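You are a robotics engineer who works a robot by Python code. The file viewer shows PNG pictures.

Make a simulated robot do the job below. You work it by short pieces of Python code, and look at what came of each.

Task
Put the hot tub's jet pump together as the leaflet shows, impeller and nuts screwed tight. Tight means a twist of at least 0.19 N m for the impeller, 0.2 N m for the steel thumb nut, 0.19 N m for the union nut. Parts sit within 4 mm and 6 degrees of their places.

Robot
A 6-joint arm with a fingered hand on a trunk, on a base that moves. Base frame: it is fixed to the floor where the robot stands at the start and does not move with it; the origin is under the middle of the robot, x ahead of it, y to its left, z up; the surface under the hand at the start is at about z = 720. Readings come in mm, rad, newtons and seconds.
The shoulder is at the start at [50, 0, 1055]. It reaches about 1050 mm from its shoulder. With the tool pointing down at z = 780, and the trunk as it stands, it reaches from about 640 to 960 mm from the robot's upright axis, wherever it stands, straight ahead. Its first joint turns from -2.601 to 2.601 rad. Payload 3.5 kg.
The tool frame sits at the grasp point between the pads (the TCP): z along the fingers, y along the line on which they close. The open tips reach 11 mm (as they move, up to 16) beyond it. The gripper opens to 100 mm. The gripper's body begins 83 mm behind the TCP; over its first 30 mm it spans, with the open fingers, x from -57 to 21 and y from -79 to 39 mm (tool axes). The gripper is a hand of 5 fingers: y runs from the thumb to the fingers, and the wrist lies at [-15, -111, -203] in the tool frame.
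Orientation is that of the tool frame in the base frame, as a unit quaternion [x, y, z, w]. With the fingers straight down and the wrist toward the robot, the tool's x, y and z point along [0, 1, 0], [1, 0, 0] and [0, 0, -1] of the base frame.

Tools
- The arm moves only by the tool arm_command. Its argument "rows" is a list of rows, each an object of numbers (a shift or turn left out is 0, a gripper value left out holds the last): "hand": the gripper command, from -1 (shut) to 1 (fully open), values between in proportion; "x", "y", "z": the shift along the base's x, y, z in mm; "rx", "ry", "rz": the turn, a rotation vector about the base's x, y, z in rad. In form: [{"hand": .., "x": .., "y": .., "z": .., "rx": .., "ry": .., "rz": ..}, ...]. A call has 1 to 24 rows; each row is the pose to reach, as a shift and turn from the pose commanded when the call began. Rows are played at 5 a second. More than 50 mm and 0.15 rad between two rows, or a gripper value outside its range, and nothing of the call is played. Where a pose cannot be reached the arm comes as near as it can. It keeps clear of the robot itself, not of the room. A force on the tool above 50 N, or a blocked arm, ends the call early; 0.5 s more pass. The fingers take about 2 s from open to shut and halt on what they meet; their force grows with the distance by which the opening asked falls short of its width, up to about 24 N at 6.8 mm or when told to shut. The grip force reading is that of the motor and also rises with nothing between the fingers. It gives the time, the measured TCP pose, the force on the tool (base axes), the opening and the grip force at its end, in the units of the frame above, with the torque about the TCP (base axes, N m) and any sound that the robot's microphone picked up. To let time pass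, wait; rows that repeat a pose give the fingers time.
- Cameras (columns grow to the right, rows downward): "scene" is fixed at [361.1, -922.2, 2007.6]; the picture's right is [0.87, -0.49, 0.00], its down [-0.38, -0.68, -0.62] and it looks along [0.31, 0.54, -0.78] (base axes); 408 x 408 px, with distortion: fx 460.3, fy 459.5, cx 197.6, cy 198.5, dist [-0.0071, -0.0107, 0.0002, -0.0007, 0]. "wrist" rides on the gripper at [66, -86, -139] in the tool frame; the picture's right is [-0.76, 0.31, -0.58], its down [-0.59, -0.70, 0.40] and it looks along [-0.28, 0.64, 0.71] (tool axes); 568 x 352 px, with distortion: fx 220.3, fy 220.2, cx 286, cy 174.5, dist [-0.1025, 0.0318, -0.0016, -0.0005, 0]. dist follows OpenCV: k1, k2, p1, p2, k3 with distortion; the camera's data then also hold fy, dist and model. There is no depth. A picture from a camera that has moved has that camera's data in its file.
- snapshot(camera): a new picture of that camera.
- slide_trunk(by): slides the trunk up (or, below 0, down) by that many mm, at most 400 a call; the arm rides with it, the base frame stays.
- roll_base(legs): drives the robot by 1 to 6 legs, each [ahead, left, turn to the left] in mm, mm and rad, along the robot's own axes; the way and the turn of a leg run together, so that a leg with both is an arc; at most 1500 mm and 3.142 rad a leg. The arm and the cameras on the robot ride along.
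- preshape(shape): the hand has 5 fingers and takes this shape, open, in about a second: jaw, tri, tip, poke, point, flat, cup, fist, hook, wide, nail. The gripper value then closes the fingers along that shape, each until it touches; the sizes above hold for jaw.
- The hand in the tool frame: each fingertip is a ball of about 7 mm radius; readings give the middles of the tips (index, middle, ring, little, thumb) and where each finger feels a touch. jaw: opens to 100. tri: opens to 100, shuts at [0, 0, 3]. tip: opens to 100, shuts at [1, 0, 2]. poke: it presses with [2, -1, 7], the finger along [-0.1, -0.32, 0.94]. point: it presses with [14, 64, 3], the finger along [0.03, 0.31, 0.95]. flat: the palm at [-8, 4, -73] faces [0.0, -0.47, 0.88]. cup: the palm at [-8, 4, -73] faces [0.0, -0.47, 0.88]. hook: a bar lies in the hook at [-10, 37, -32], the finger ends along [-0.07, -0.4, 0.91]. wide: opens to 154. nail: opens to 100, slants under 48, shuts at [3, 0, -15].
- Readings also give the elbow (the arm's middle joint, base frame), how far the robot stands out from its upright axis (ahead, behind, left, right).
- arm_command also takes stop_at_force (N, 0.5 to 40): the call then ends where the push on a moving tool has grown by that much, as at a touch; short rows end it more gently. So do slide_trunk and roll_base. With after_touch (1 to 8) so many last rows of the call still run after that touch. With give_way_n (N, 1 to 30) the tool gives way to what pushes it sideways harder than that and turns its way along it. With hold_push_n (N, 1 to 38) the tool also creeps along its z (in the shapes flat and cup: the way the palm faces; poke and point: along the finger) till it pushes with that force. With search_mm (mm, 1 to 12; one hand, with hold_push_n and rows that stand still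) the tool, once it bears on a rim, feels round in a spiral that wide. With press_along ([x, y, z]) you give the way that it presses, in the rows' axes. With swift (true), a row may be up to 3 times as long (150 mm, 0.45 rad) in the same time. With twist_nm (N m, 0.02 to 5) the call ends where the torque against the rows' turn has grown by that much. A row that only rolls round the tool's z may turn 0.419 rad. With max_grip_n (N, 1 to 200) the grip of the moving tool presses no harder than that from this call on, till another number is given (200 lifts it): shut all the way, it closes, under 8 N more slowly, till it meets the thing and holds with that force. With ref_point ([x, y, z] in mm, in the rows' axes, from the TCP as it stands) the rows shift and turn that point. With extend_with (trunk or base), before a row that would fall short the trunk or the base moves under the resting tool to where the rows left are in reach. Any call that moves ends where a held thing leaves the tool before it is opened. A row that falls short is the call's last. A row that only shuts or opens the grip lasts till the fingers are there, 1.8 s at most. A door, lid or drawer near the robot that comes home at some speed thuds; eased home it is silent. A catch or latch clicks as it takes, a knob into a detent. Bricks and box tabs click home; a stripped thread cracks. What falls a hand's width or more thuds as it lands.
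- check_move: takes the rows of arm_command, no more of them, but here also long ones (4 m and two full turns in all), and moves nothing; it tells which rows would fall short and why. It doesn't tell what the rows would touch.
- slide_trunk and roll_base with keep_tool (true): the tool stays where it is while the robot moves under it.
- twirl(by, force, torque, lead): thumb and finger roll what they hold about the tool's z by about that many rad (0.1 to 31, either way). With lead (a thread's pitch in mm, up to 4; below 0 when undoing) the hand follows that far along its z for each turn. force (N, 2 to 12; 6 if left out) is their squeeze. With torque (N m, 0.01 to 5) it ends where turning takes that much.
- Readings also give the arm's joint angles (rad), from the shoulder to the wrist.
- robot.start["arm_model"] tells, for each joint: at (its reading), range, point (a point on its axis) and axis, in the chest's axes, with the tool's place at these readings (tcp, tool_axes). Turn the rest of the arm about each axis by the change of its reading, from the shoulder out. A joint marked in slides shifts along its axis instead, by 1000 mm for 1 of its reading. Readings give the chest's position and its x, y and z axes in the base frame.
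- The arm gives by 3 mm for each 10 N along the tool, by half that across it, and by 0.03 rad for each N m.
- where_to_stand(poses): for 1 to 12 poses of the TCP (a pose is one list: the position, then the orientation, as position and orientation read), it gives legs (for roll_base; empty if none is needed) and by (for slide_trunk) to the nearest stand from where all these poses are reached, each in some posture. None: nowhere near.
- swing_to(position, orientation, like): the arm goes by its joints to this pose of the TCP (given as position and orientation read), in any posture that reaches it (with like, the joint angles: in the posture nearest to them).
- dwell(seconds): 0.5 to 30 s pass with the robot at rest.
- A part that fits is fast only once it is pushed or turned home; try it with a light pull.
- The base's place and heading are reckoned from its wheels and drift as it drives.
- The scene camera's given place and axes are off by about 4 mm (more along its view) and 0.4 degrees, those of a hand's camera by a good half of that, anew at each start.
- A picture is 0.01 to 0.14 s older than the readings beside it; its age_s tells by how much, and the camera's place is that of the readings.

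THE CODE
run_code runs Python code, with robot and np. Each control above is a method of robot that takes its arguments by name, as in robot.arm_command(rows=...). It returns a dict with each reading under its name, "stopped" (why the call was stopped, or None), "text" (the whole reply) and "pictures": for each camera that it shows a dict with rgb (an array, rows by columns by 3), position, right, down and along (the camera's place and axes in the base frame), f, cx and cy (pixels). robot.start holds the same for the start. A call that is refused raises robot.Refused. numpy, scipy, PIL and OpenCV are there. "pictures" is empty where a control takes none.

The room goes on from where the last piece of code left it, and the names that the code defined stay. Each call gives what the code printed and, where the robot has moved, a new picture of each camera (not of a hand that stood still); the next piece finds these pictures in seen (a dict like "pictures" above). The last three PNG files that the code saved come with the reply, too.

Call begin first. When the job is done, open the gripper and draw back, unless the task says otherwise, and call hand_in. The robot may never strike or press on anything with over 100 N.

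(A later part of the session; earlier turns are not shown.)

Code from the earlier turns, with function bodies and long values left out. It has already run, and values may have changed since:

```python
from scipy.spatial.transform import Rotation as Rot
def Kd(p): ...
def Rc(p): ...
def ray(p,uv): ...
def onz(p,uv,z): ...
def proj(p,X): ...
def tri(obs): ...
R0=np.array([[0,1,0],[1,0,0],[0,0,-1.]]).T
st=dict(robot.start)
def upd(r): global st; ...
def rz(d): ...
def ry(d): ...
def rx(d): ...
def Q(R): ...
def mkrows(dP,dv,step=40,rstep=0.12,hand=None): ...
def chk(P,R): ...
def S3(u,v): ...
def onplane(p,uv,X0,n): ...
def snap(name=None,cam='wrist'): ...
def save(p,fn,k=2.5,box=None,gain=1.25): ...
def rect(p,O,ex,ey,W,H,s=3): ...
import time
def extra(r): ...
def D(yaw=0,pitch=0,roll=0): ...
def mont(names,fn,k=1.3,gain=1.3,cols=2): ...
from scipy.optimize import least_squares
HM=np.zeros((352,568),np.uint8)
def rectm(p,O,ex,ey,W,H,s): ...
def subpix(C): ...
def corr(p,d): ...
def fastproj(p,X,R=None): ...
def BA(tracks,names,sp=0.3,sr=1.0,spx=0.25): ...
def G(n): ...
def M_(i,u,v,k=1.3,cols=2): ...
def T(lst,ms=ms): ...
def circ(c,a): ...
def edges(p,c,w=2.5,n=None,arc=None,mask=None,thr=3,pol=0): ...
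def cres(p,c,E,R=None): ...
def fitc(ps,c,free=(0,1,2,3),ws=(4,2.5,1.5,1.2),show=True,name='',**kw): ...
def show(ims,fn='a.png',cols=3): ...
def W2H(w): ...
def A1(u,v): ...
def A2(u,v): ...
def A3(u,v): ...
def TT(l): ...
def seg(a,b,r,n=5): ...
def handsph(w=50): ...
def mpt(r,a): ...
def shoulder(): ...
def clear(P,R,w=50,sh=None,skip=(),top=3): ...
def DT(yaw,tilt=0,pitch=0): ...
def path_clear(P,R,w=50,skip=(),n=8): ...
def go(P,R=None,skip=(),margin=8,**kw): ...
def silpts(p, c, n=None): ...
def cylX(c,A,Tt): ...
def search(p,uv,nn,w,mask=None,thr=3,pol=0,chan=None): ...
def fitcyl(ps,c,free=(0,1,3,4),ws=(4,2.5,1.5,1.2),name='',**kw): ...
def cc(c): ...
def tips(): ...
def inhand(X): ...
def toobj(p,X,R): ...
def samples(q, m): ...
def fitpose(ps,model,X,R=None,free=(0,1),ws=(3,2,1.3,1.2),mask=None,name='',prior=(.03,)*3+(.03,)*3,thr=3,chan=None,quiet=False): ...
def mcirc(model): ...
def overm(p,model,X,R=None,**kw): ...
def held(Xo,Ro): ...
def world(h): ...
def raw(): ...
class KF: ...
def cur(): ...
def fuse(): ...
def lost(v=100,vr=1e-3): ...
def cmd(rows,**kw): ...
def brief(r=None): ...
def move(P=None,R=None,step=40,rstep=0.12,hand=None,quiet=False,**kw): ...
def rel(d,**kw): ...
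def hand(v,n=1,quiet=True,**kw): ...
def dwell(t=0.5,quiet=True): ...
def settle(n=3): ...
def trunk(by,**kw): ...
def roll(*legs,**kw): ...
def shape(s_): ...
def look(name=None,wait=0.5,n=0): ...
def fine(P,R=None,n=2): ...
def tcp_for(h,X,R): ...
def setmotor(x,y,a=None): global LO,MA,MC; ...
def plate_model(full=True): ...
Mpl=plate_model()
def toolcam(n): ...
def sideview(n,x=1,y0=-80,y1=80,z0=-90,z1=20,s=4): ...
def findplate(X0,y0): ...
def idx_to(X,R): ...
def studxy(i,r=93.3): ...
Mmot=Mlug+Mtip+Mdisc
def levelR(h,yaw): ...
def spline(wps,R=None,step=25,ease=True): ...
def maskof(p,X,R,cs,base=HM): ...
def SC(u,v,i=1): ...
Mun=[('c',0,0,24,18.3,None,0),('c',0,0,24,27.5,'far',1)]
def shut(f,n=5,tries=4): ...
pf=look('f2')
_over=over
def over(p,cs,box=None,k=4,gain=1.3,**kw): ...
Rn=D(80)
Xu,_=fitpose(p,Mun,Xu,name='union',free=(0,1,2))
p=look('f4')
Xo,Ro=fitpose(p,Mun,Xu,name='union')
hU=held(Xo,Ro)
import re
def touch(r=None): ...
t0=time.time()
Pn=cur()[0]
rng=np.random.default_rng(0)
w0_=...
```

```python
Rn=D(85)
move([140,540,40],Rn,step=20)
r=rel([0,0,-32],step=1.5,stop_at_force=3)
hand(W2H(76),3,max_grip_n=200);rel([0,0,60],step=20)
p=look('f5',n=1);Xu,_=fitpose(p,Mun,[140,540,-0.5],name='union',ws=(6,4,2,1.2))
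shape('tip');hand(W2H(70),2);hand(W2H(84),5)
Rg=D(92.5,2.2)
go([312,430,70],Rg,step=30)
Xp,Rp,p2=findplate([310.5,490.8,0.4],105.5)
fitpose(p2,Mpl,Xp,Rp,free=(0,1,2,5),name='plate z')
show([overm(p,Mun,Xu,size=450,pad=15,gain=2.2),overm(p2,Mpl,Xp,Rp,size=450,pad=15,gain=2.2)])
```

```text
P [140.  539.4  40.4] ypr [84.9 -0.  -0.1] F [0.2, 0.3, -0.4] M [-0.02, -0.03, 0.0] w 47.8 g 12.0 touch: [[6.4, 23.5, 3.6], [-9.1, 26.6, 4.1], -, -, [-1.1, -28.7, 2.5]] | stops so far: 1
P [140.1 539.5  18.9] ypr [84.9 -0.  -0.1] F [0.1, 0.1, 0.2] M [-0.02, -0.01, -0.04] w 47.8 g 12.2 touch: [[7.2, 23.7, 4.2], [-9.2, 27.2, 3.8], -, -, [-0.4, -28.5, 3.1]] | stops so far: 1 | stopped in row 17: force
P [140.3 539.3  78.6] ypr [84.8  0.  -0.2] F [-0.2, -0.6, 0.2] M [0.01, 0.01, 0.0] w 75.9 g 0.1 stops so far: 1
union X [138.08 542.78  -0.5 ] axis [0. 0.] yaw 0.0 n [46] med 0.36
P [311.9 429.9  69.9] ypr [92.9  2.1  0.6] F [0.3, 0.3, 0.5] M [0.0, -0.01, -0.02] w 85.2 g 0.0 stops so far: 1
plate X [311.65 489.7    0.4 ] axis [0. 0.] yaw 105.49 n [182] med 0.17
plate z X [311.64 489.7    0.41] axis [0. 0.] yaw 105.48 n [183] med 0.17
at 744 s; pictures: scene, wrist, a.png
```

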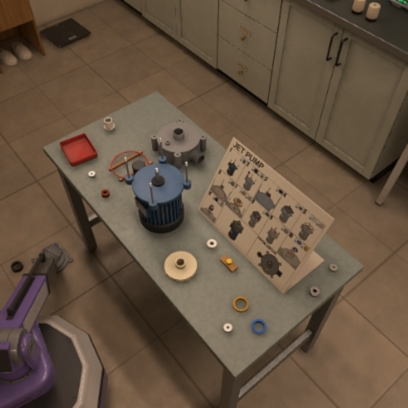

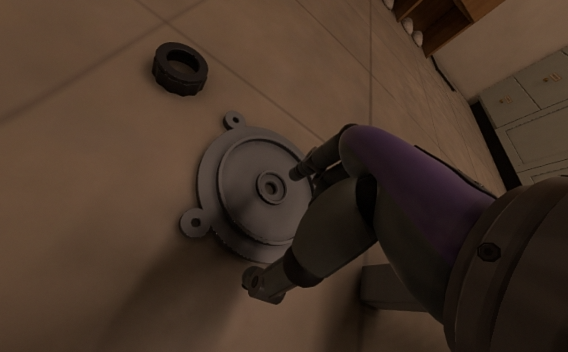

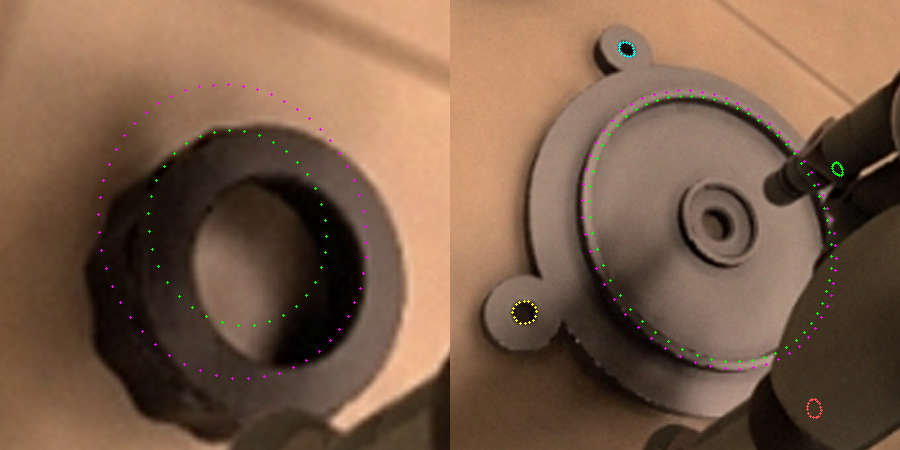

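```python
Xu,_=fitpose(p,Mun,[152,538,-0.5],name='union',ws=(5,3,2,1.2))
print(fitpose(p2,Mun,Xu,name='union b',ws=(3,2,1.2))[0])
ft=np.array(st['fingertips']);print(ft[[0,4]])
Rg=D(92.5,2.0)
move(idx_to([*Xp[:2],34],Rg),Rg,step=15);Xp,Rp,p=findplate(Xp,105.5)
move(idx_to([*Xp[:2],20],Rg),Rg,step=5,stop_at_force=3)
r=rel([0,0,-17],step=1,stop_at_force=4);dwell(0.5,quiet=False);print(tips()[[0,4]],st['fingertips'][0])
```

```text
union X [148.99 539.38  -0.5 ] axis [0. 0.] yaw 0.0 n [150] med 0.19
union b X [146.01 539.11  -0.5 ] axis [0. 0.] yaw 0.0 n [103] med 0.13
[146.01 539.11  -0.5 ]
[[ -0.1  48.9   2.2]
 [ -0.3 -50.3   4. ]]
P [313.9 439.4  38. ] ypr [92.4  2.  -0.1] F [0.8, 0.3, -0.1] M [0.03, -0.02, -0.01] w 85.2 g 0.1 stops so far: 1
plate X [311.2  490.22   0.4 ] axis [0. 0.] yaw 105.44 n [161] med 0.14
P [313.2 439.8  24. ] ypr [92.5  2.  -0. ] F [-0.4, -0.3, -0.2] M [0.0, 0.0, 0.0] w 85.2 g 0.0 stops so far: 1
P [313.4 439.9  11.8] ypr [92.6  2.  -0. ] F [-0.6, -2.6, 3.3] M [-0.15, 0.03, 0.0] w 63.6 g 24.2 touch: [[0.5, 37.9, 1.6], -, -, -, [1.4, -37.7, 4.9]] | stops so far: 1 | stopped in row 17: force
P [313.4 440.   11.7] ypr [92.6  2.  -0. ] F [-0.1, -0.6, 1.5] M [0.09, 0.0, 0.0] w 69.1 g 0.9 mean force: [0.23, -1.65, 2.46] | touch: [[1.4, 39.0, 1.5], -, -, -, [-0.3, -35.6, 4.3]] | stops so far: 1
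[[311.66 483.33   6.73]
 [315.79 399.9   10.16]] [-0.2, 43.5, 3.4]
at 753 s; pictures: scene, wrist
```

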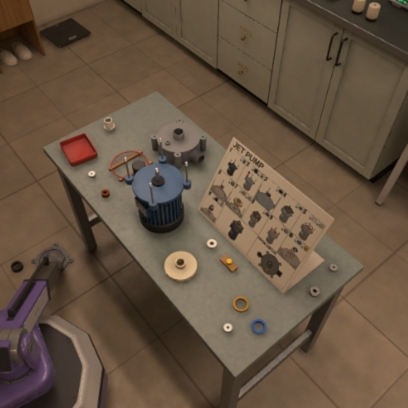

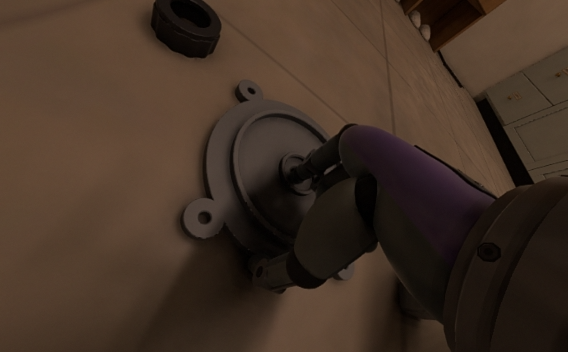

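```python
hand(W2H(82),4,quiet=False,max_grip_n=18)
r=rel([0,0,-3.5],step=0.7,stop_at_force=4);dwell(0.5,quiet=False);print(tips()[[0,4]])
shut(18,tries=5)
p=look('f6');Xo,Ro=fitpose(p,Mpl,Xp-[0,3,0],Rp,free=(0,1,5),name='floor',ws=(5,3,2,1.2));h0=held(Xo,Ro);print(h0[0],st['fingertips'][0],st['fingertips'][4])
r=rel([0,0,10],step=2);dwell(0.5,quiet=False)
p=look('f7',0);Xo,Ro=fitpose(p,Mpl,*world(h0),free=(0,1,2,3,4,5),name='lifted',ws=(5,3,2,1.2));h0=held(Xo,Ro);print(h0[0])
```

```text
P [313.2 440.1  10.9] ypr [92.6  2.  -0. ] F [0.4, -0.8, -1.0] M [0.0, -0.01, -0.01] w 86.3 g 0.1 mean force: [0.04, -0.33, 0.85] | touch: [[0.3, 53.8, 1.4], -, -, -, -] | stops so far: 1
P [313.1 439.9   9.9] ypr [92.6  2.   0. ] F [1.1, -1.6, 2.3] M [-0.04, 0.01, -0.03] w 73.8 g 14.3 touch: [[2.3, 37.7, 2.2], -, -, -, [-0.2, -38.2, 4.5]] | stops so far: 1 | stopped in row 4: force
P [313.  439.7   9.7] ypr [92.6  2.   0. ] F [1.1, -0.5, 1.2] M [0.09, 0.0, 0.0] w 73.9 g 0.6 mean force: [-0.13, -0.89, 2.15] | touch: [[0.9, 41.5, 4.9], -, -, -, [1.6, -38.4, 6.1]] | stops so far: 1
[[310.5  484.04   5.35]
 [315.02 396.83   8.79]]
P [313.  439.6   9.7] ypr [92.6  2.   0. ] F [1.5, -2.2, 2.0] M [0.01, 0.0, 0.0] w 68.9 g 18.1 mean force: [0.21, -1.17, 2.33] | touch: [[0.6, 37.5, 1.2], -, -, -, [1.2, -36.8, 4.3]] | stops so far: 1
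floor X [309.82 485.55   0.4 ] axis [0. 0.] yaw 105.7 n [157] med 0.19
[ 1.09 46.34  7.73] [1.2, 42.6, 2.4] [0.0, -41.9, 2.9]
P [313.  439.5  19.4] ypr [92.6  2.   0. ] F [-0.5, -0.3, -2.7] M [-0.16, 0.03, 0.01] w 68.8 g 17.6 touch: [[1.1, 37.7, 1.6], -, -, -, [0.1, -36.3, 3.3]] | stops so far: 1
P [313.  439.5  19.4] ypr [92.6  2.   0. ] F [-0.2, 0.2, -4.2] M [-0.15, -0.01, -0.03] w 68.8 g 17.8 mean force: [0.3, 0.46, -3.07] | touch: [[1.0, 38.3, 1.7], -, -, -, [-0.4, -35.8, 3.1]] | stops so far: 1
lifted X [309.45 484.8    9.55] axis [0.1 1.5] yaw 106.23 n [173] med 0.15
[ 1.5  45.73  8.25]
at 760 s; pictures: scene, wrist
```

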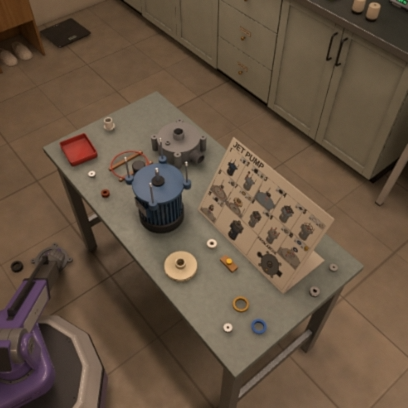

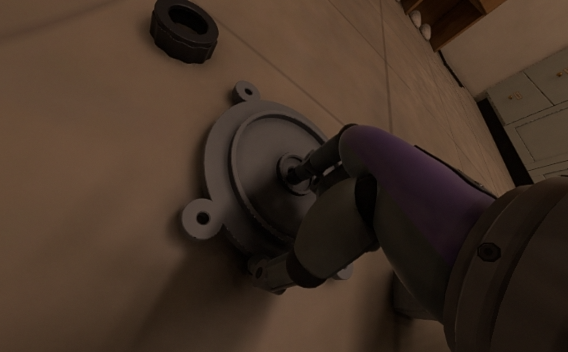

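```python
NUT=np.array([148.5,539.3,0])
Rl=levelR(h0,105.5)
r=move(tcp_for(h0,[*world(h0)[0][:2],31],Rl),Rl,step=4)
if not r['stopped']: r=spline([tcp_for(h0,NUT+[0,0,31],Rl)],Rl,step=12)
if not r['stopped']:
    r=rel([0,0,-10],step=1,stop_at_force=3.5);dwell(0.5,quiet=False);print(world(h0)[0])
p=look('f8',0);show([overm(p,Mpl,*world(h0),size=550,pad=25,gain=2.5)])
```

```text
P [312.5 439.2  39.7] ypr [91.9  0.5 -0.1] F [0.0, -0.3, -2.5] M [-0.15, -0.04, 0.0] w 68.7 g 17.7 touch: [[0.3, 38.9, 2.6], -, -, -, [0.0, -34.8, 2.7]] | stops so far: 1
P [217.1 472.   40.2] ypr [92.1  0.3 -0.1] F [-1.1, 0.2, -0.4] M [-0.04, 0.02, -0.04] w 28.7 g 18.1 stops so far: 1 | stopped in row 12: the held thing left the tool; the commanded pose is now the measured one
at 765 s; pictures: scene, wrist, a.png
```

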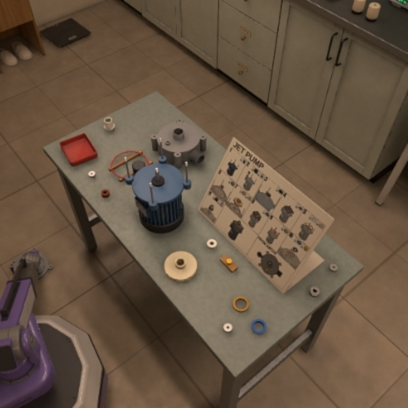

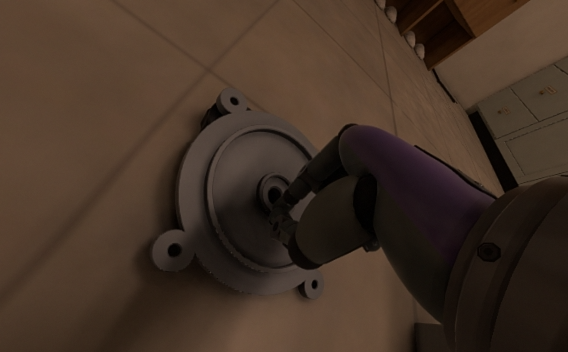

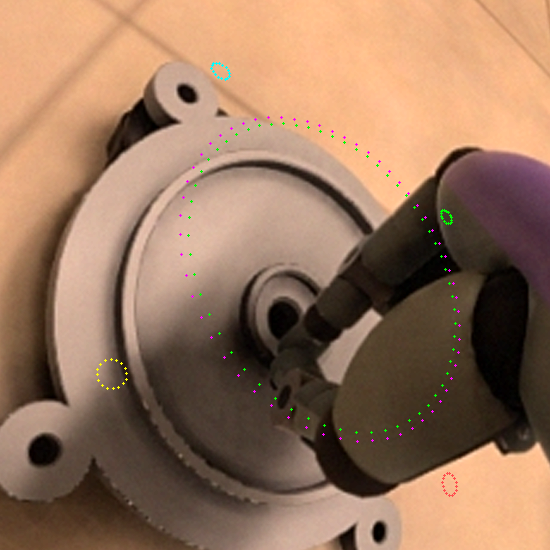

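```python
rel([0,0,50],step=15);hand(W2H(84),4,max_grip_n=200)
p=look('f9',n=1)
go([150,470,110],D(60),step=30);p2=look('f10',n=1)
show([over(q,[],(110,70,370,330),k=2.8,gain=2.5) for q in(p,p2)])
```

```text
P [217.6 471.4  90.4] ypr [92.1  0.3 -0.1] F [0.3, -0.5, 0.4] M [0.0, -0.01, 0.01] w 4.3 g 0.0 stops so far: 1
P [150.  470.  110.2] ypr [60.  -0.  -0.1] F [0.1, -0.7, 0.8] M [0.01, -0.02, 0.0] w 83.2 g 0.1 stops so far: 1
at 775 s; pictures: scene, wrist, a.png
```

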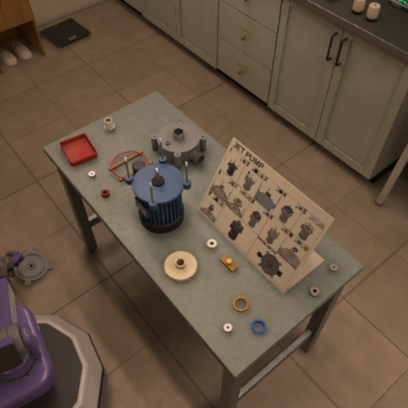

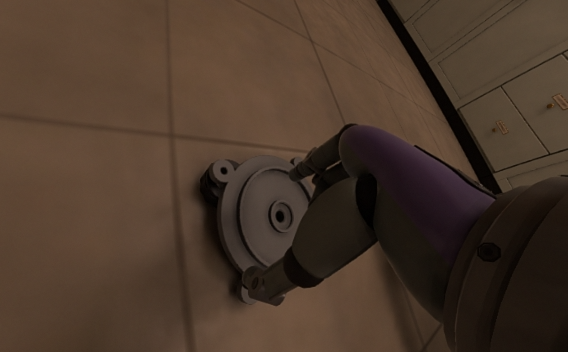

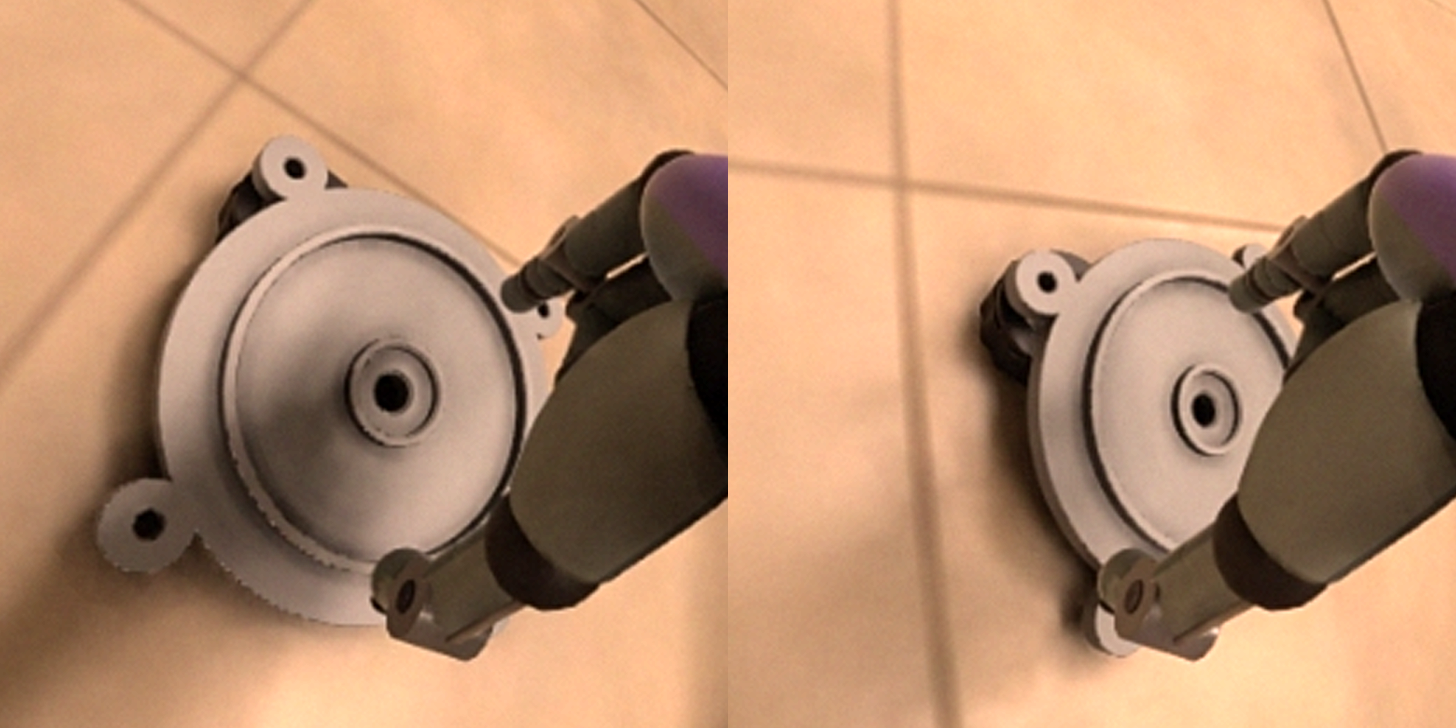

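```python
def U(u,v,i): return ((u-728*i+.5)/2.8-.5+110,(v+.5)/2.8-.5+70)
cen=tri([(p,U(390,393,0)),(p2,U(1205,409,1))]);la=tri([(p,U(294,168,0)),(p2,U(1046,282,1))]);print(cen,la)
lb=onz(p,U(149,523,0),10);lc=onz(p,U(543,310,0),20);print(lb,lc)
def pnp(obs,X0,R0_):
    def f(x):
        R=Rot.from_rotvec(x[3:]).as_matrix()@R0_
        return np.concatenate([fastproj(q,x[:3]+R@np.array(Y,float))-uv for q,Y,uv in obs])
    r=least_squares(f,np.r_[X0,0,0,0]);print('pnp',np.abs(r.fun).max().round(2));return r.x[:3],Rot.from_rotvec(r.x[3:]).as_matrix()@R0_
H_=lambda i:(*studxy(i),8.4)
Xp,Rp=pnp([(p,(0,0,7),U(390,393,0)),(p2,(0,0,7),U(1205,409,1)),(p,H_(0),U(294,168,0)),(p2,H_(0),U(1046,282,1)),(p,H_(1),U(149,523,0)),(p,H_(3),U(543,310,0))],cen[0],rz(105))
Xp,Rp=fitpose([p,p2],Mpl,Xp,Rp,free=(0,1,2,3,4,5),name='plate',mask=HM)
print([(Xp+Rp@[*studxy(i),0]).round(1) for i in range(4)])
show([overm(q,Mpl,Xp,Rp,size=500,pad=15,gain=2.5) for q in(p,p2)])
```

```text
(array([211.39, 496.14,  26.  ]), [[0.5, -0.3], [-0.2, 0.4]]) (array([130.41, 539.35,  41.14]), [[-0.2, 0.1], [0.1, -0.2]])
[168.07 416.9   10.  ] [261.24 587.65  20.  ]
pnp 0.54
plate X [210.86 497.05  18.1 ] axis [ 6.7 -6.3] yaw 106.27 n [142, 90] med 0.11
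[array([129.7, 540.6,  32.6]), array([166.3, 415.2,  14.4]), array([292.1, 453.5,   3.6]), array([255.5, 578.9,  21.9])]
at 775 s; pictures: a.png
```

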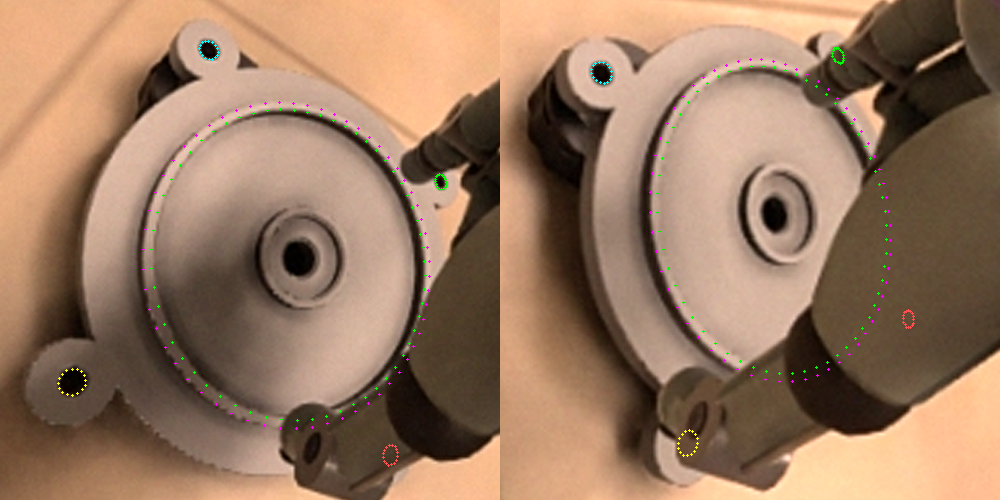

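```python
go([100,560,150],D(80),step=30)
ims=[]
for shp,ws_ in(('tip',(76,)),('nail',(84,76,68,58))):
    shape(shp)
    for w in ws_:
        hand(W2H(w),5);p=look('tt');print(shp,w,st['gripper_width'],st['fingertips'][0],st['fingertips'][4])
        T_=tips();ims.append(over(p,[],(235,115,365,305),k=3,gain=3,pts=[T_[0],T_[4]]))
show(ims,cols=5)
```

```text
P [100.  560.7 150. ] ypr [80.1 -0.1 -0. ] F [0.3, 0.3, -0.4] M [0.0, 0.01, 0.02] w 83.2 g 0.1 stops so far: 1
tip 76 75.4 [0.1, 43.7, 3.4] [0.6, -46.3, 3.3]
nail 84 77.8 [1.0, 49.2, 0.8] [-0.5, -48.9, 3.6]
nail 76 75.1 [1.2, 44.0, 2.6] [0.2, -45.8, 2.5]
nail 68 68.5 [0.4, 41.3, 0.0] [-1.1, -41.4, 0.0]
nail 58 58.4 [0.1, 34.5, -6.5] [1.0, -36.4, -7.4]
at 788 s; pictures: scene, wrist, a.png
```

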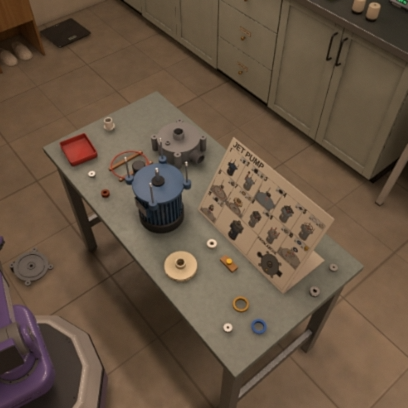

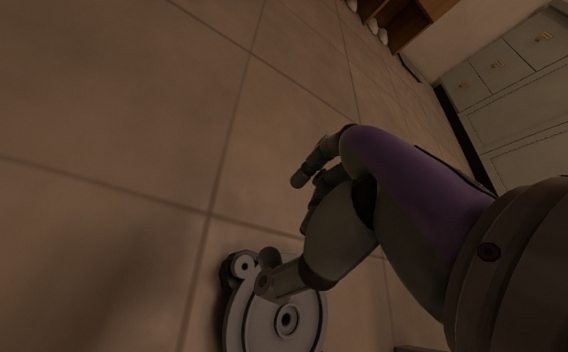

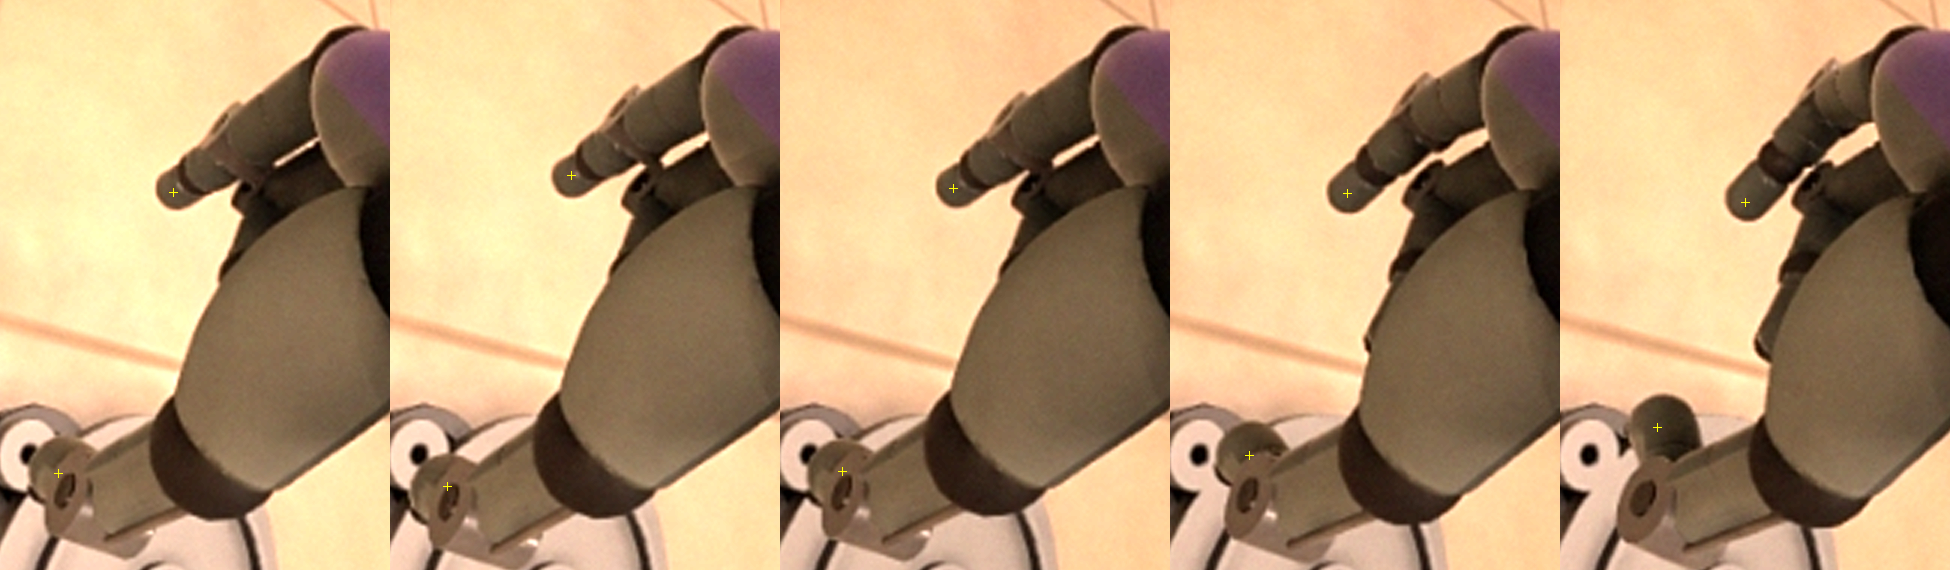

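```python
shape('tip');hand(W2H(70),3);hand(W2H(85),5);ft=np.array(st['fingertips']);print(st['gripper_width'],ft[[0,4]])
Rg=Rp@rz(-13)@ry(7)@R0;nrm=Rp[:,2]
def idx_to(X,R,off=1.3): return np.array(X)-R@(ft[0]+[0,off,0])
go(idx_to(Xp+nrm*50,Rg),Rg,step=25);p=look('g1',n=2)
Xp,Rp=fitpose(p,Mpl,Xp,Rp,free=(0,1,5),name='plate',mask=HM)
move(idx_to(Xp+nrm*20,Rg),Rg,step=8);print(tips()[[0,4]])
r=rel(-nrm*32,step=1.4,stop_at_force=3);dwell(0.5,quiet=False);print((tips()[[0,4]]-Xp)@Rp,tips()[[0,4]])
p=look('g2');show([over(p,[],(170,80,400,330),k=3,gain=2.5)])
```

```text
84.8 [[ -0.2  48.6   1.4]
 [  0.5 -49.7   3.7]]
P [220.4 441.6  69.3] ypr [93.9  0.3  6.3] F [-0.2, -0.8, 0.4] M [0.0, -0.02, -0.03] w 84.8 g 0.0 stops so far: 1
plate X [210.71 497.8   18.1 ] axis [ 6.8 -6.3] yaw 106.36 n [144] med 0.12
P [216.5 445.8  39.4] ypr [94.   0.2  6.4] F [0.3, -0.9, -1.2] M [0.01, -0.03, -0.01] w 84.8 g 0.1 stops so far: 1
[[213.14 494.24  37.79]
 [218.99 396.1   35.99]]
P [213.1 448.9  12. ] ypr [94.   0.2  6.4] F [0.4, -0.1, 0.4] M [0.07, 0.0, 0.01] w 66.6 g 0.1 touch: [[3.6, 39.9, -12.4], -, -, -, -] | stops so far: 1 | stopped in row 23: force
P [213.1 448.9  12.1] ypr [94.   0.2  6.4] F [0.3, 0.5, 0.5] M [0.05, -0.01, -0.01] w 67.3 g 0.0 mean force: [-0.02, 0.72, 0.96] | touch: [[1.8, 38.5, -11.8], -, -, -, -] | stops so far: 1
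[[-11.84   4.17  -7.52]
 [-96.3   23.28   1.93]] [[209.15 486.14   9.38]
 [215.63 399.28   8.58]]
at 805 s; pictures: scene, wrist, a.png
```

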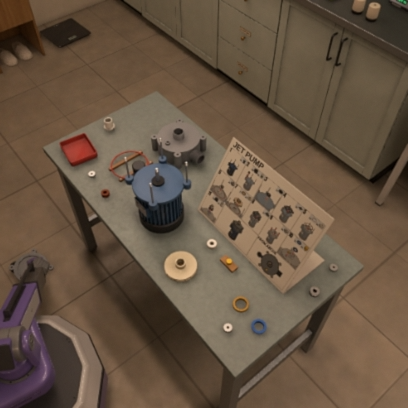

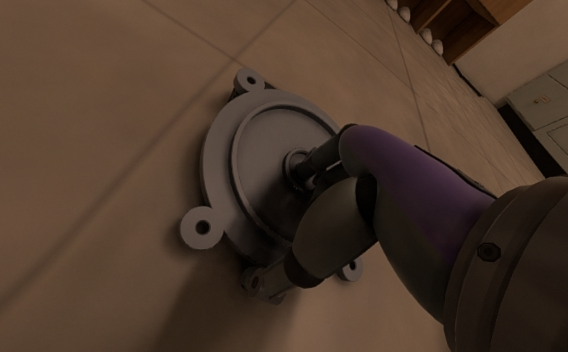

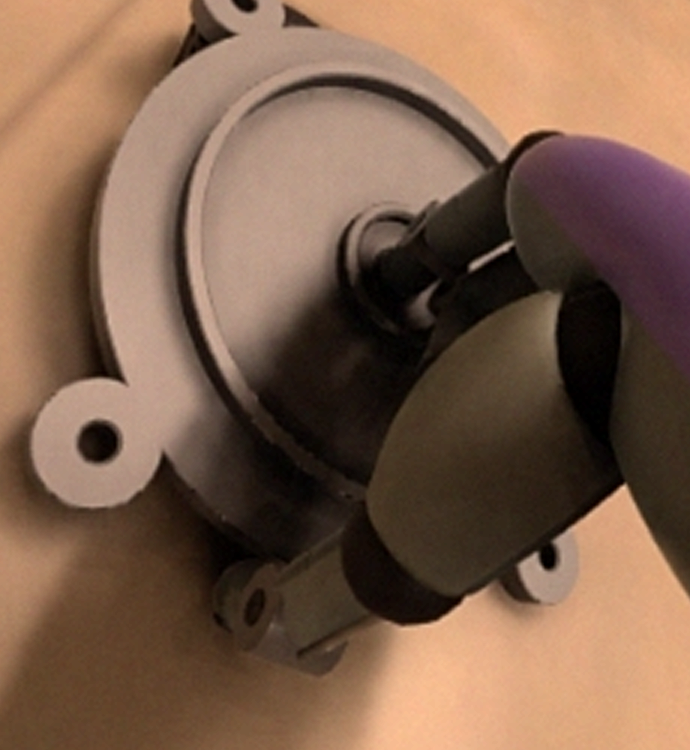

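```python
shut(18,tries=5);print(st['fingertips'][0],st['fingertips'][4])
def fitheld(p,X,R,name='held'):
    X,R=fitpose(p,Mpl[:2],X,R,free=(0,1,2),ws=(8,5,3),quiet=True,prior=(.2,)*6)
    return fitpose(p,Mpl,X,R,free=(0,1,2,3,4,5),name=name,ws=(4,3,2,1.2))
p=look('g3');Xo,Ro=fitheld(p,Xp+[0,-6,0],Rp);h0=held(Xo,Ro);print(h0[0])
r=rel([0,0,24],step=3);dwell(0.5,quiet=False)
p2=look('g4',0);Xo2,Ro2=fitheld(p2,*world(h0));h0=held(Xo2,Ro2);print(h0[0],st['fingertips'][0],st['fingertips'][4])
show([overm(p,Mpl,Xo,Ro,size=550,pad=15,gain=2.5),overm(p2,Mpl,Xo2,Ro2,size=550,pad=15,gain=2.5)])
```

```text
P [213.1 448.8  12. ] ypr [94.   0.2  6.5] F [-0.2, 0.7, 0.8] M [-0.1, -0.03, 0.03] w 64.2 g 18.1 mean force: [-0.14, 0.21, 0.91] | touch: [[1.4, 32.5, -10.5], -, -, -, [1.1, -41.8, 2.9]] | stops so far: 1
[-0.5, 38.2, 4.3] [0.2, -45.7, 3.0]
held X [208.97 488.7   17.85] axis [ 6.  -6.9] yaw 109.49 n [169] med 0.15
[ 1.95 40.03 -5.78]
P [213.  448.7  36.3] ypr [94.   0.2  6.5] F [0.2, -0.7, -2.2] M [-0.1, -0.08, 0.01] w 63.7 g 17.2 touch: [[2.2, 32.3, -9.8], -, -, -, [-0.4, -40.5, 3.3]] | stops so far: 1
P [212.9 448.6  36.4] ypr [94.   0.2  6.5] F [-0.1, -0.5, -3.3] M [-0.13, -0.02, 0.04] w 63.7 g 17.8 mean force: [0.07, -0.21, -3.14] | touch: [[2.2, 31.8, -10.4], -, -, -, [-0.5, -41.1, 2.5]] | stops so far: 1
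held X [208.94 489.08  40.84] axis [ 5.3 -6.5] yaw 109.36 n [164] med 0.13
[ 1.66 40.62 -4.4 ] [-0.5, 38.2, 4.3] [0.2, -45.7, 3.0]
at 811 s; pictures: scene, wrist, a.png
```

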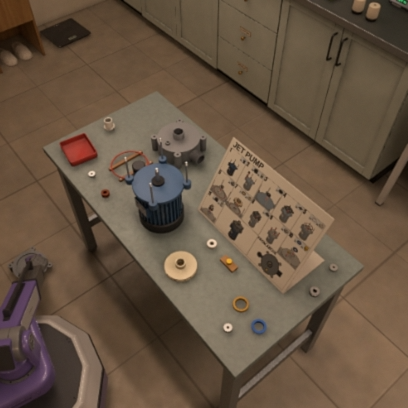

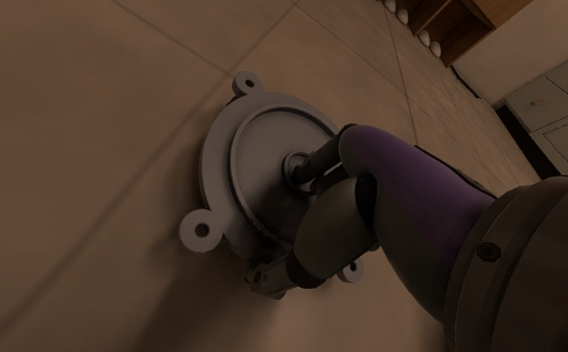

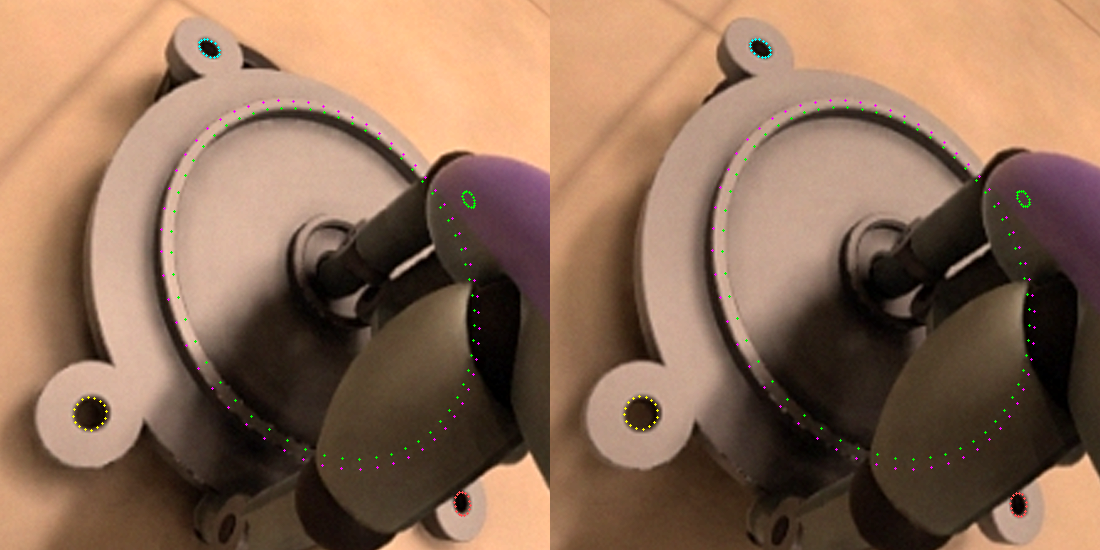

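```python
def rep(tag=''):
    global h0
    p=look('hh',0.5);X,R=fitpose(p,Mpl,*world(h0),free=(0,1,2,3,4,5),ws=(5,3,2,1.2),quiet=True);h0=held(X,R)
    print(tag,st['time'],h0[0].round(1),Rot.from_matrix(R0@h0[1]).as_euler('ZYX',degrees=True).round(1),st['gripper_width'],st['grip_force'],touch());return p
Rl=levelR(h0,108)
move(tcp_for(h0,[209,489,48],Rl),Rl,step=5,rstep=0.03,quiet=True);rep()
move(tcp_for(h0,[300,560,45],Rl),Rl,step=12,quiet=True);rep()
for i in range(8):
    d=[(0,100,0),(0,-100,0),(0,0,50),(0,0,-50),(-80,60,0),(80,-60,0),(0,0,50),(0,0,-50)][i]
    r=rel(d,step=25,quiet=True)
    if r['stopped']: break
    p=rep(i)
```

```text
813.1 [ 1.7 40.1 -4.6] [16.6 -5.3 -3.4] 66.2 18.1 [[2.7, 32.9, -9.8], -, -, -, [-1.4, -39.7, 2.6]]
 816.0 [ 0.5 42.6  0.6] [14.9 -3.4 -5. ] 65.0 17.8 [[0.9, 35.4, -3.0], -, -, -, [0.4, -38.3, 2.6]]
0 817.8 [ 0.5 43.3  1.4] [14.8 -3.6 -5. ] 65.0 17.7 [[1.0, 34.7, -2.3], -, -, -, [-0.8, -38.4, 3.5]]
1 819.5 [ 0.4 42.7  1. ] [14.4 -3.4 -4.6] 64.9 18.2 [[0.7, 34.8, -3.2], -, -, -, [-0.4, -39.4, 3.1]]
2 820.9 [ 0.1 43.4  4.6] [14.2 -1.7 -3.5] 64.8 18.1 [[0.7, 35.1, 0.3], -, -, -, [0.7, -37.5, 2.7]]
3 822.3 [-0.5 43.7  7.5] [14.4  0.9 -4.5] 64.8 17.4 [[0.7, 36.0, 0.3], -, -, -, [0.1, -37.4, 2.3]]
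4 824.1 [-0.7 43.6  8. ] [14.4  1.2 -4.5] 64.9 17.7 [[0.0, 35.3, 1.4], -, -, -, [-1.7, -38.3, 3.5]]
5 825.8 [-0.7 43.7  8.4] [14.   1.4 -4.1] 64.9 18.4 [[0.1, 36.1, 2.0], -, -, -, [-0.2, -37.9, 3.9]]
6 827.1 [-0.7 43.6  8.4] [13.9  1.5 -4. ] 64.9 17.6 [[0.4, 35.7, 1.6], -, -, -, [0.5, -37.0, 2.8]]
7 828.5 [-0.7 43.7  8.6] [13.9  1.6 -4. ] 64.9 18.1 [[0.7, 35.7, 1.6], -, -, -, [0.3, -38.6, 2.3]]
at 829 s; pictures: scene, wrist
```

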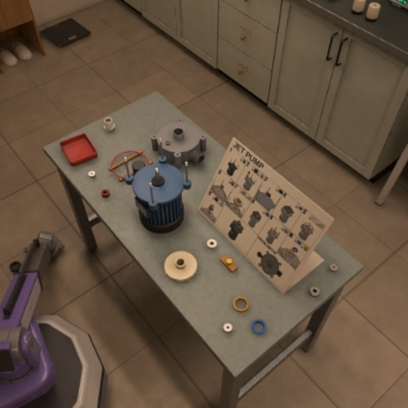

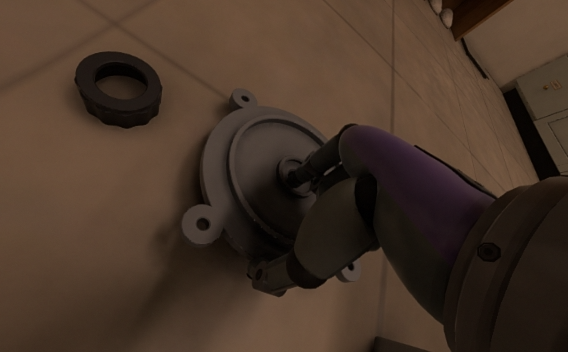

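```python
r=hand(-1,3,quiet=False,max_grip_n=200);rep()
Xu,_=fitpose(p,Mun,[143,541,0],name='union',ws=(5,3,2,1.2))
Rl=levelR(h0,106)
r=move(tcp_for(h0,[*world(h0)[0][:2],36],Rl),Rl,step=3,rstep=0.03,quiet=True);rep()
r=spline([tcp_for(h0,[*Xu[:2],34],Rl)],Rl,step=9)
if not r['stopped']:
    rep()
    r=rel([0,0,-14],step=1,stop_at_force=3.5);dwell(0.5,quiet=False);print(world(h0)[0])
```

```text
P [302.9 519.6  43.6] ypr [92.5  7.   1.7] F [-0.1, 0.1, -4.0] M [-0.15, 0.0, 0.01] w 64.6 g 23.9 mean force: [0.22, -0.13, -3.17] | touch: [[0.6, 36.7, 2.3], -, -, -, [-0.2, -37.3, 3.1]] | stops so far: 1
 829.7 [ 0.5 43.8  8.6] [14.9  2.  -3.7] 64.4 23.9 [[1.6, 37.7, 1.7], -, -, -, [-0.3, -37.4, 3.5]]
union X [140.33 540.84   0.  ] axis [0. 0.] yaw 0.0 n [123] med 0.2
 831.8 [-2.1 43.8  8.9] [11.4  1.5 -2.8] 63.4 24.2 [[0.0, 36.7, 2.5], -, -, -, [1.9, -36.8, 2.9]]
P [139.8 497.1  42.5] ypr [90.9 -0.9  4.1] F [0.3, -0.2, -2.4] M [-0.12, -0.02, -0.01] w 63.8 g 24.3 touch: [[0.1, 37.5, 2.6], -, -, -, [-1.4, -37.5, 2.7]] | stops so far: 1
 837.1 [-0.6 44.3  9.4] [14.6  1.9 -3.5] 63.8 23.5 [[-0.2, 37.7, 2.6], -, -, -, [-1.2, -37.9, 2.7]]
P [139.5 497.3  35.5] ypr [90.9 -0.9  4.2] F [-0.2, -0.7, -2.0] M [-0.12, 0.02, -0.01] w 63.7 g 24.0 touch: [[0.5, 37.3, 2.8], -, -, -, [-2.0, -36.7, 2.9]] | stops so far: 1 | stopped in row 11: force
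P [139.3 497.3  35.6] ypr [90.8 -0.9  4.2] F [0.3, 0.3, -2.3] M [-0.12, 0.0, 0.02] w 63.7 g 24.1 mean force: [-0.33, 0.22, -1.99] | touch: [[0.0, 37.6, 2.9], -, -, -, [-2.3, -37.0, 2.6]] | stops so far: 1
[138.58 541.75  26.85]
at 840 s; pictures: scene, wrist
```

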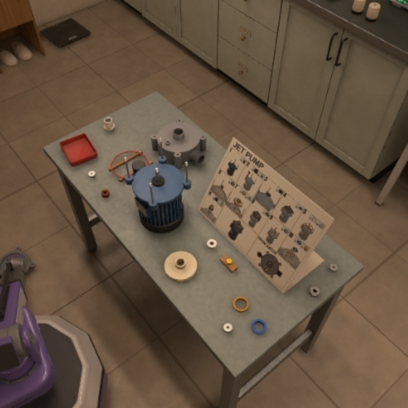

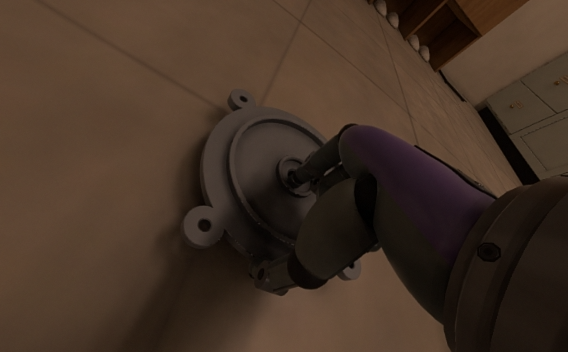

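```python
for i in range(6):
    rel([0,0,-1],quiet=True);r=dwell(0.5)
    mf=re.search(r'mean force: \[(.*?)\]',r['text']);fz=float(mf.group(1).split(',')[2]);print(fz,end=' ')
    if fz>0.3: break
hand(W2H(77),4,quiet=False)
rel([0,0,25],step=4);rel([0,0,30],step=15);hand(W2H(85),4)
p=look('g5',n=2);Xp,Rp=fitheld(p,np.array([139,541,24.]),rz(106),'plate')
show([overm(p,Mpl,Xp,Rp,size=500,pad=15,gain=2.5)])
```

```text
-1.08 1.55 P [139.  497.4  34.5] ypr [90.8 -0.9  4.2] F [0.4, -0.6, 0.3] M [-0.02, 0.0, -0.01] w 77.8 g 0.1 mean force: [0.4, -0.31, 0.19] | touch: [[4.0, 50.9, 4.5], -, -, -, -] | stops so far: 1
P [139.1 497.5  59.1] ypr [90.8 -1.   4.2] F [-0.1, -0.3, -0.2] M [-0.01, 0.0, 0.0] w 83.8 g 0.0 stops so far: 1
P [139.1 497.4  88.7] ypr [90.8 -1.   4.2] F [-0.4, -0.3, -0.5] M [0.02, 0.03, 0.01] w 83.8 g 0.0 stops so far: 1
plate X [138.24 543.39  26.36] axis [-0.1 -0. ] yaw 104.34 n [182] med 0.14
at 852 s; pictures: scene, wrist, a.png
```

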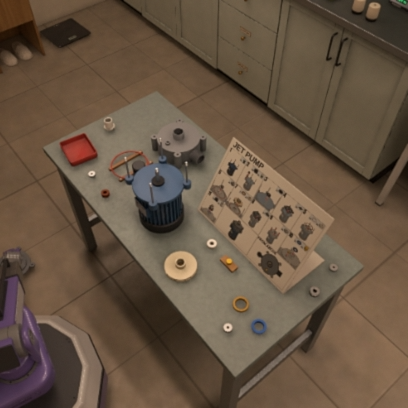

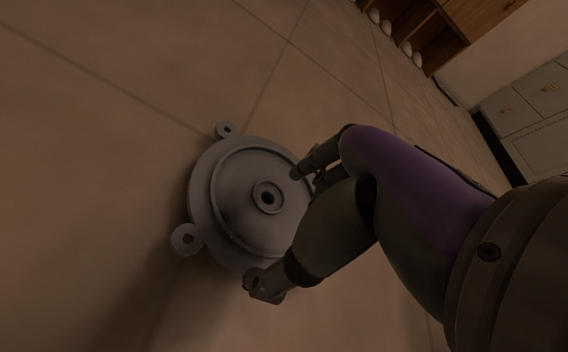

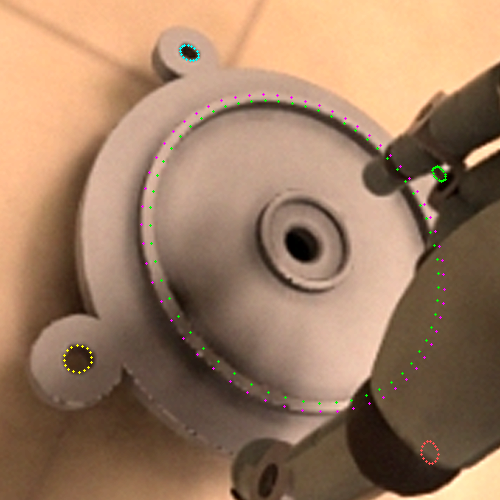

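```python
PLf=(Xp.copy(),Rp.copy())
hN=(np.array([0,42,-5.]),(D(-13,9)).T)     # nominal plate in hand
def aligned(C,pitch,h=hN):
    y=45
    for i in range(8):
        R=D(y,pitch);P=tcp_for(h,C,R);W=P+R@[-15,-111,-203];d=W-shoulder();y=np.degrees(np.arctan2(d[1],d[0]))
    return P,R
def traj(keys,n,h=None,quiet=False,**kw):
    # keys: list of (point of the held part, tool R); smooth rows through them
    h=hN if h is None else h
    P0,Rr=cur();Cs=np.array([P0+Rr@h[0]]+[k[0] for k in keys],float);Rs=Rot.from_matrix([Rr]+[k[1] for k in keys])
    ds=np.linalg.norm(np.diff(Cs,axis=0),axis=1)+200*(Rs[1:]*Rs[:-1].inv()).magnitude()+1e-6;s_=np.r_[0,np.cumsum(ds)]
    from scipy.spatial.transform import Slerp
    sl=Slerp(s_,Rs);i=np.arange(1,n+1);v=np.sin(np.pi*np.clip(np.minimum(i-.3,n+.7-i)/(2*min(6,n/2)),0,.5))**1.5;t=np.cumsum(v)/v.sum();rows=[]
    for a in np.minimum(t*s_[-1],s_[-1]):
        C=np.array([np.interp(a,s_,Cs[:,k]) for k in range(3)]);R=sl(a).as_matrix();X=C-R@h[0]-P0;b=Rot.from_matrix(R@Rr.T).as_rotvec()
        rows.append(dict(x=X[0],y=X[1],z=X[2],rx=b[0],ry=b[1],rz=b[2]))
    t0=st['time'];r=cmd(rows,**kw)
    if not quiet: brief(r);print('   dt',round(r['time']-t0,1),r['joint angles'])
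    return r
def AK(C,pitch): return (np.array(C,float),aligned(C,pitch)[1])
traj([AK([138,600,130],9)],12)
traj([AK([138,650,160],-18),AK([138,700,190],-45)],24)
trunk(306)
traj([AK([138,700,800],-45)],20);traj([AK([138,700,1130],-45)],20)
```

```text
P [133.4 558.1 131.6] ypr [83.8  9.1  0. ] F [0.3, 0.4, -0.5] M [-0.01, 0.02, 0.01] w 92.6 g 0.0 stops so far: 1
   dt 4.9 [-1.473, 1.25, 0.0, 0.164, 0.002, -0.761, -0.002]
P [135.3 673.8 156.6] ypr [ 84.6 -44.9  -0.1] F [-0.7, 0.2, -0.1] M [-0.02, 0.02, 0.01] w 92.6 g 0.0 stops so far: 1
   dt 5.4 [-1.489, 1.054, 0.0, 0.188, 0.012, 0.377, -0.017]
P [135.4 673.2 462.6] ypr [ 84.9 -44.7  -0.5] F [0.3, -0.5, -0.2] M [-0.03, 0.0, 0.01] w 92.6 g 0.1 stops so far: 1
chest [24.2, -126.1, 861.4]
P [134.7 674.5 766.2] ypr [ 84.6 -45.   -0.1] F [-0.2, 0.1, 0.3] M [0.02, 0.0, 0.0] w 92.6 g 0.1 stops so far: 1
   dt 4.4 [-1.487, 1.52, 0.0, 0.101, -0.028, -0.089, 0.028]
P [ 136.   674.5 1097. ] ypr [ 84.6 -45.   -0. ] F [0.4, -0.1, 1.4] M [0.01, -0.01, 0.01] w 92.6 g 0.0 stops so far: 1
   dt 5.2 [-1.484, 2.051, 0.0, 0.175, 0.002, -0.62, -0.002]
at 876 s; pictures: scene, wrist
```

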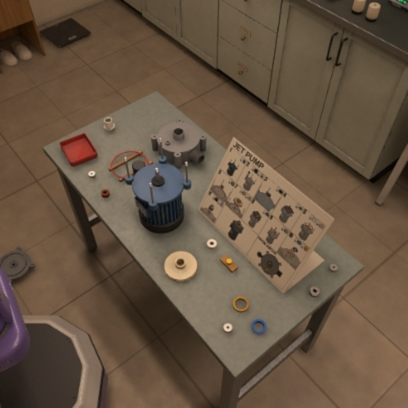

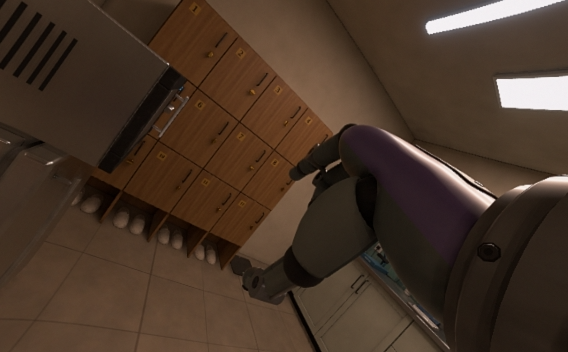

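```python
print(st['fingertips'])
ARC=[[330,620,1140],[520,470,1140],[660,260,1140],[725,80,1140],[725,-35,1140]]
traj([AK(c,-45) for c in ARC[:3]],24);traj([AK(c,-45) for c in ARC[3:]],16)
traj([(np.array([717,-35,1100.]),D(2,-18)),(np.array([717,-35,1045.]),D(-4.5,9))],20)
p=look('mm1',n=3)
Xm,Rm_=fitpose(p,Mmot,[717,-40,0],rz(8.5),free=(0,1),ws=(8,5,3),mask=HM,name='motor')
Xm,Rm_=fitpose(p,Mmot,Xm,Rm_,free=(0,1,5),ws=(4,2.5,1.5,1.2),mask=HM,name='motor')
show([overm(p,Mmot,Xm,Rm_,box=(60,70,360,352),k=2.6,gain=1.6)])
```

```text
[[-0.9, 48.9, 1.4], [-7.9, -12.1, -32.3], [-24.3, -16.2, -40.7], [-32.7, -15.5, -48.9], [0.6, -49.9, 3.6]]
P [ 638.5  245.7 1106.3] ypr [ 31.9 -45.    0.2] F [0.1, 0.5, 0.2] M [0.03, -0.02, 0.05] w 92.6 g 0.1 stops so far: 1
   dt 8.1 [-0.571, 2.171, 0.0, 0.07, 0.0, -0.74, 0.007]
P [ 698.8  -37.6 1106.4] ypr [  6.1 -45.    0.1] F [0.0, 0.2, -0.4] M [0.0, -0.02, 0.02] w 92.6 g 0.0 stops so far: 1
   dt 3.6 [-0.133, 2.224, 0.0, 0.031, -0.017, -0.789, 0.017]
P [ 675.1  -32.1 1046.7] ypr [-4.5  8.9  0. ] F [-0.7, 0.4, 0.2] M [-0.03, 0.0, 0.01] w 92.6 g 0.0 stops so far: 1
   dt 4.4 [-0.173, 2.225, 0.0, 0.183, -0.112, -1.74, 0.194]
motor X [717.26 -38.41   0.  ] axis [0. 0.] yaw 8.5 n [227] med 0.34
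motor X [717.19 -38.41   0.  ] axis [0. 0.] yaw 8.44 n [207] med 0.29
at 897 s; pictures: scene, wrist, a.png
```

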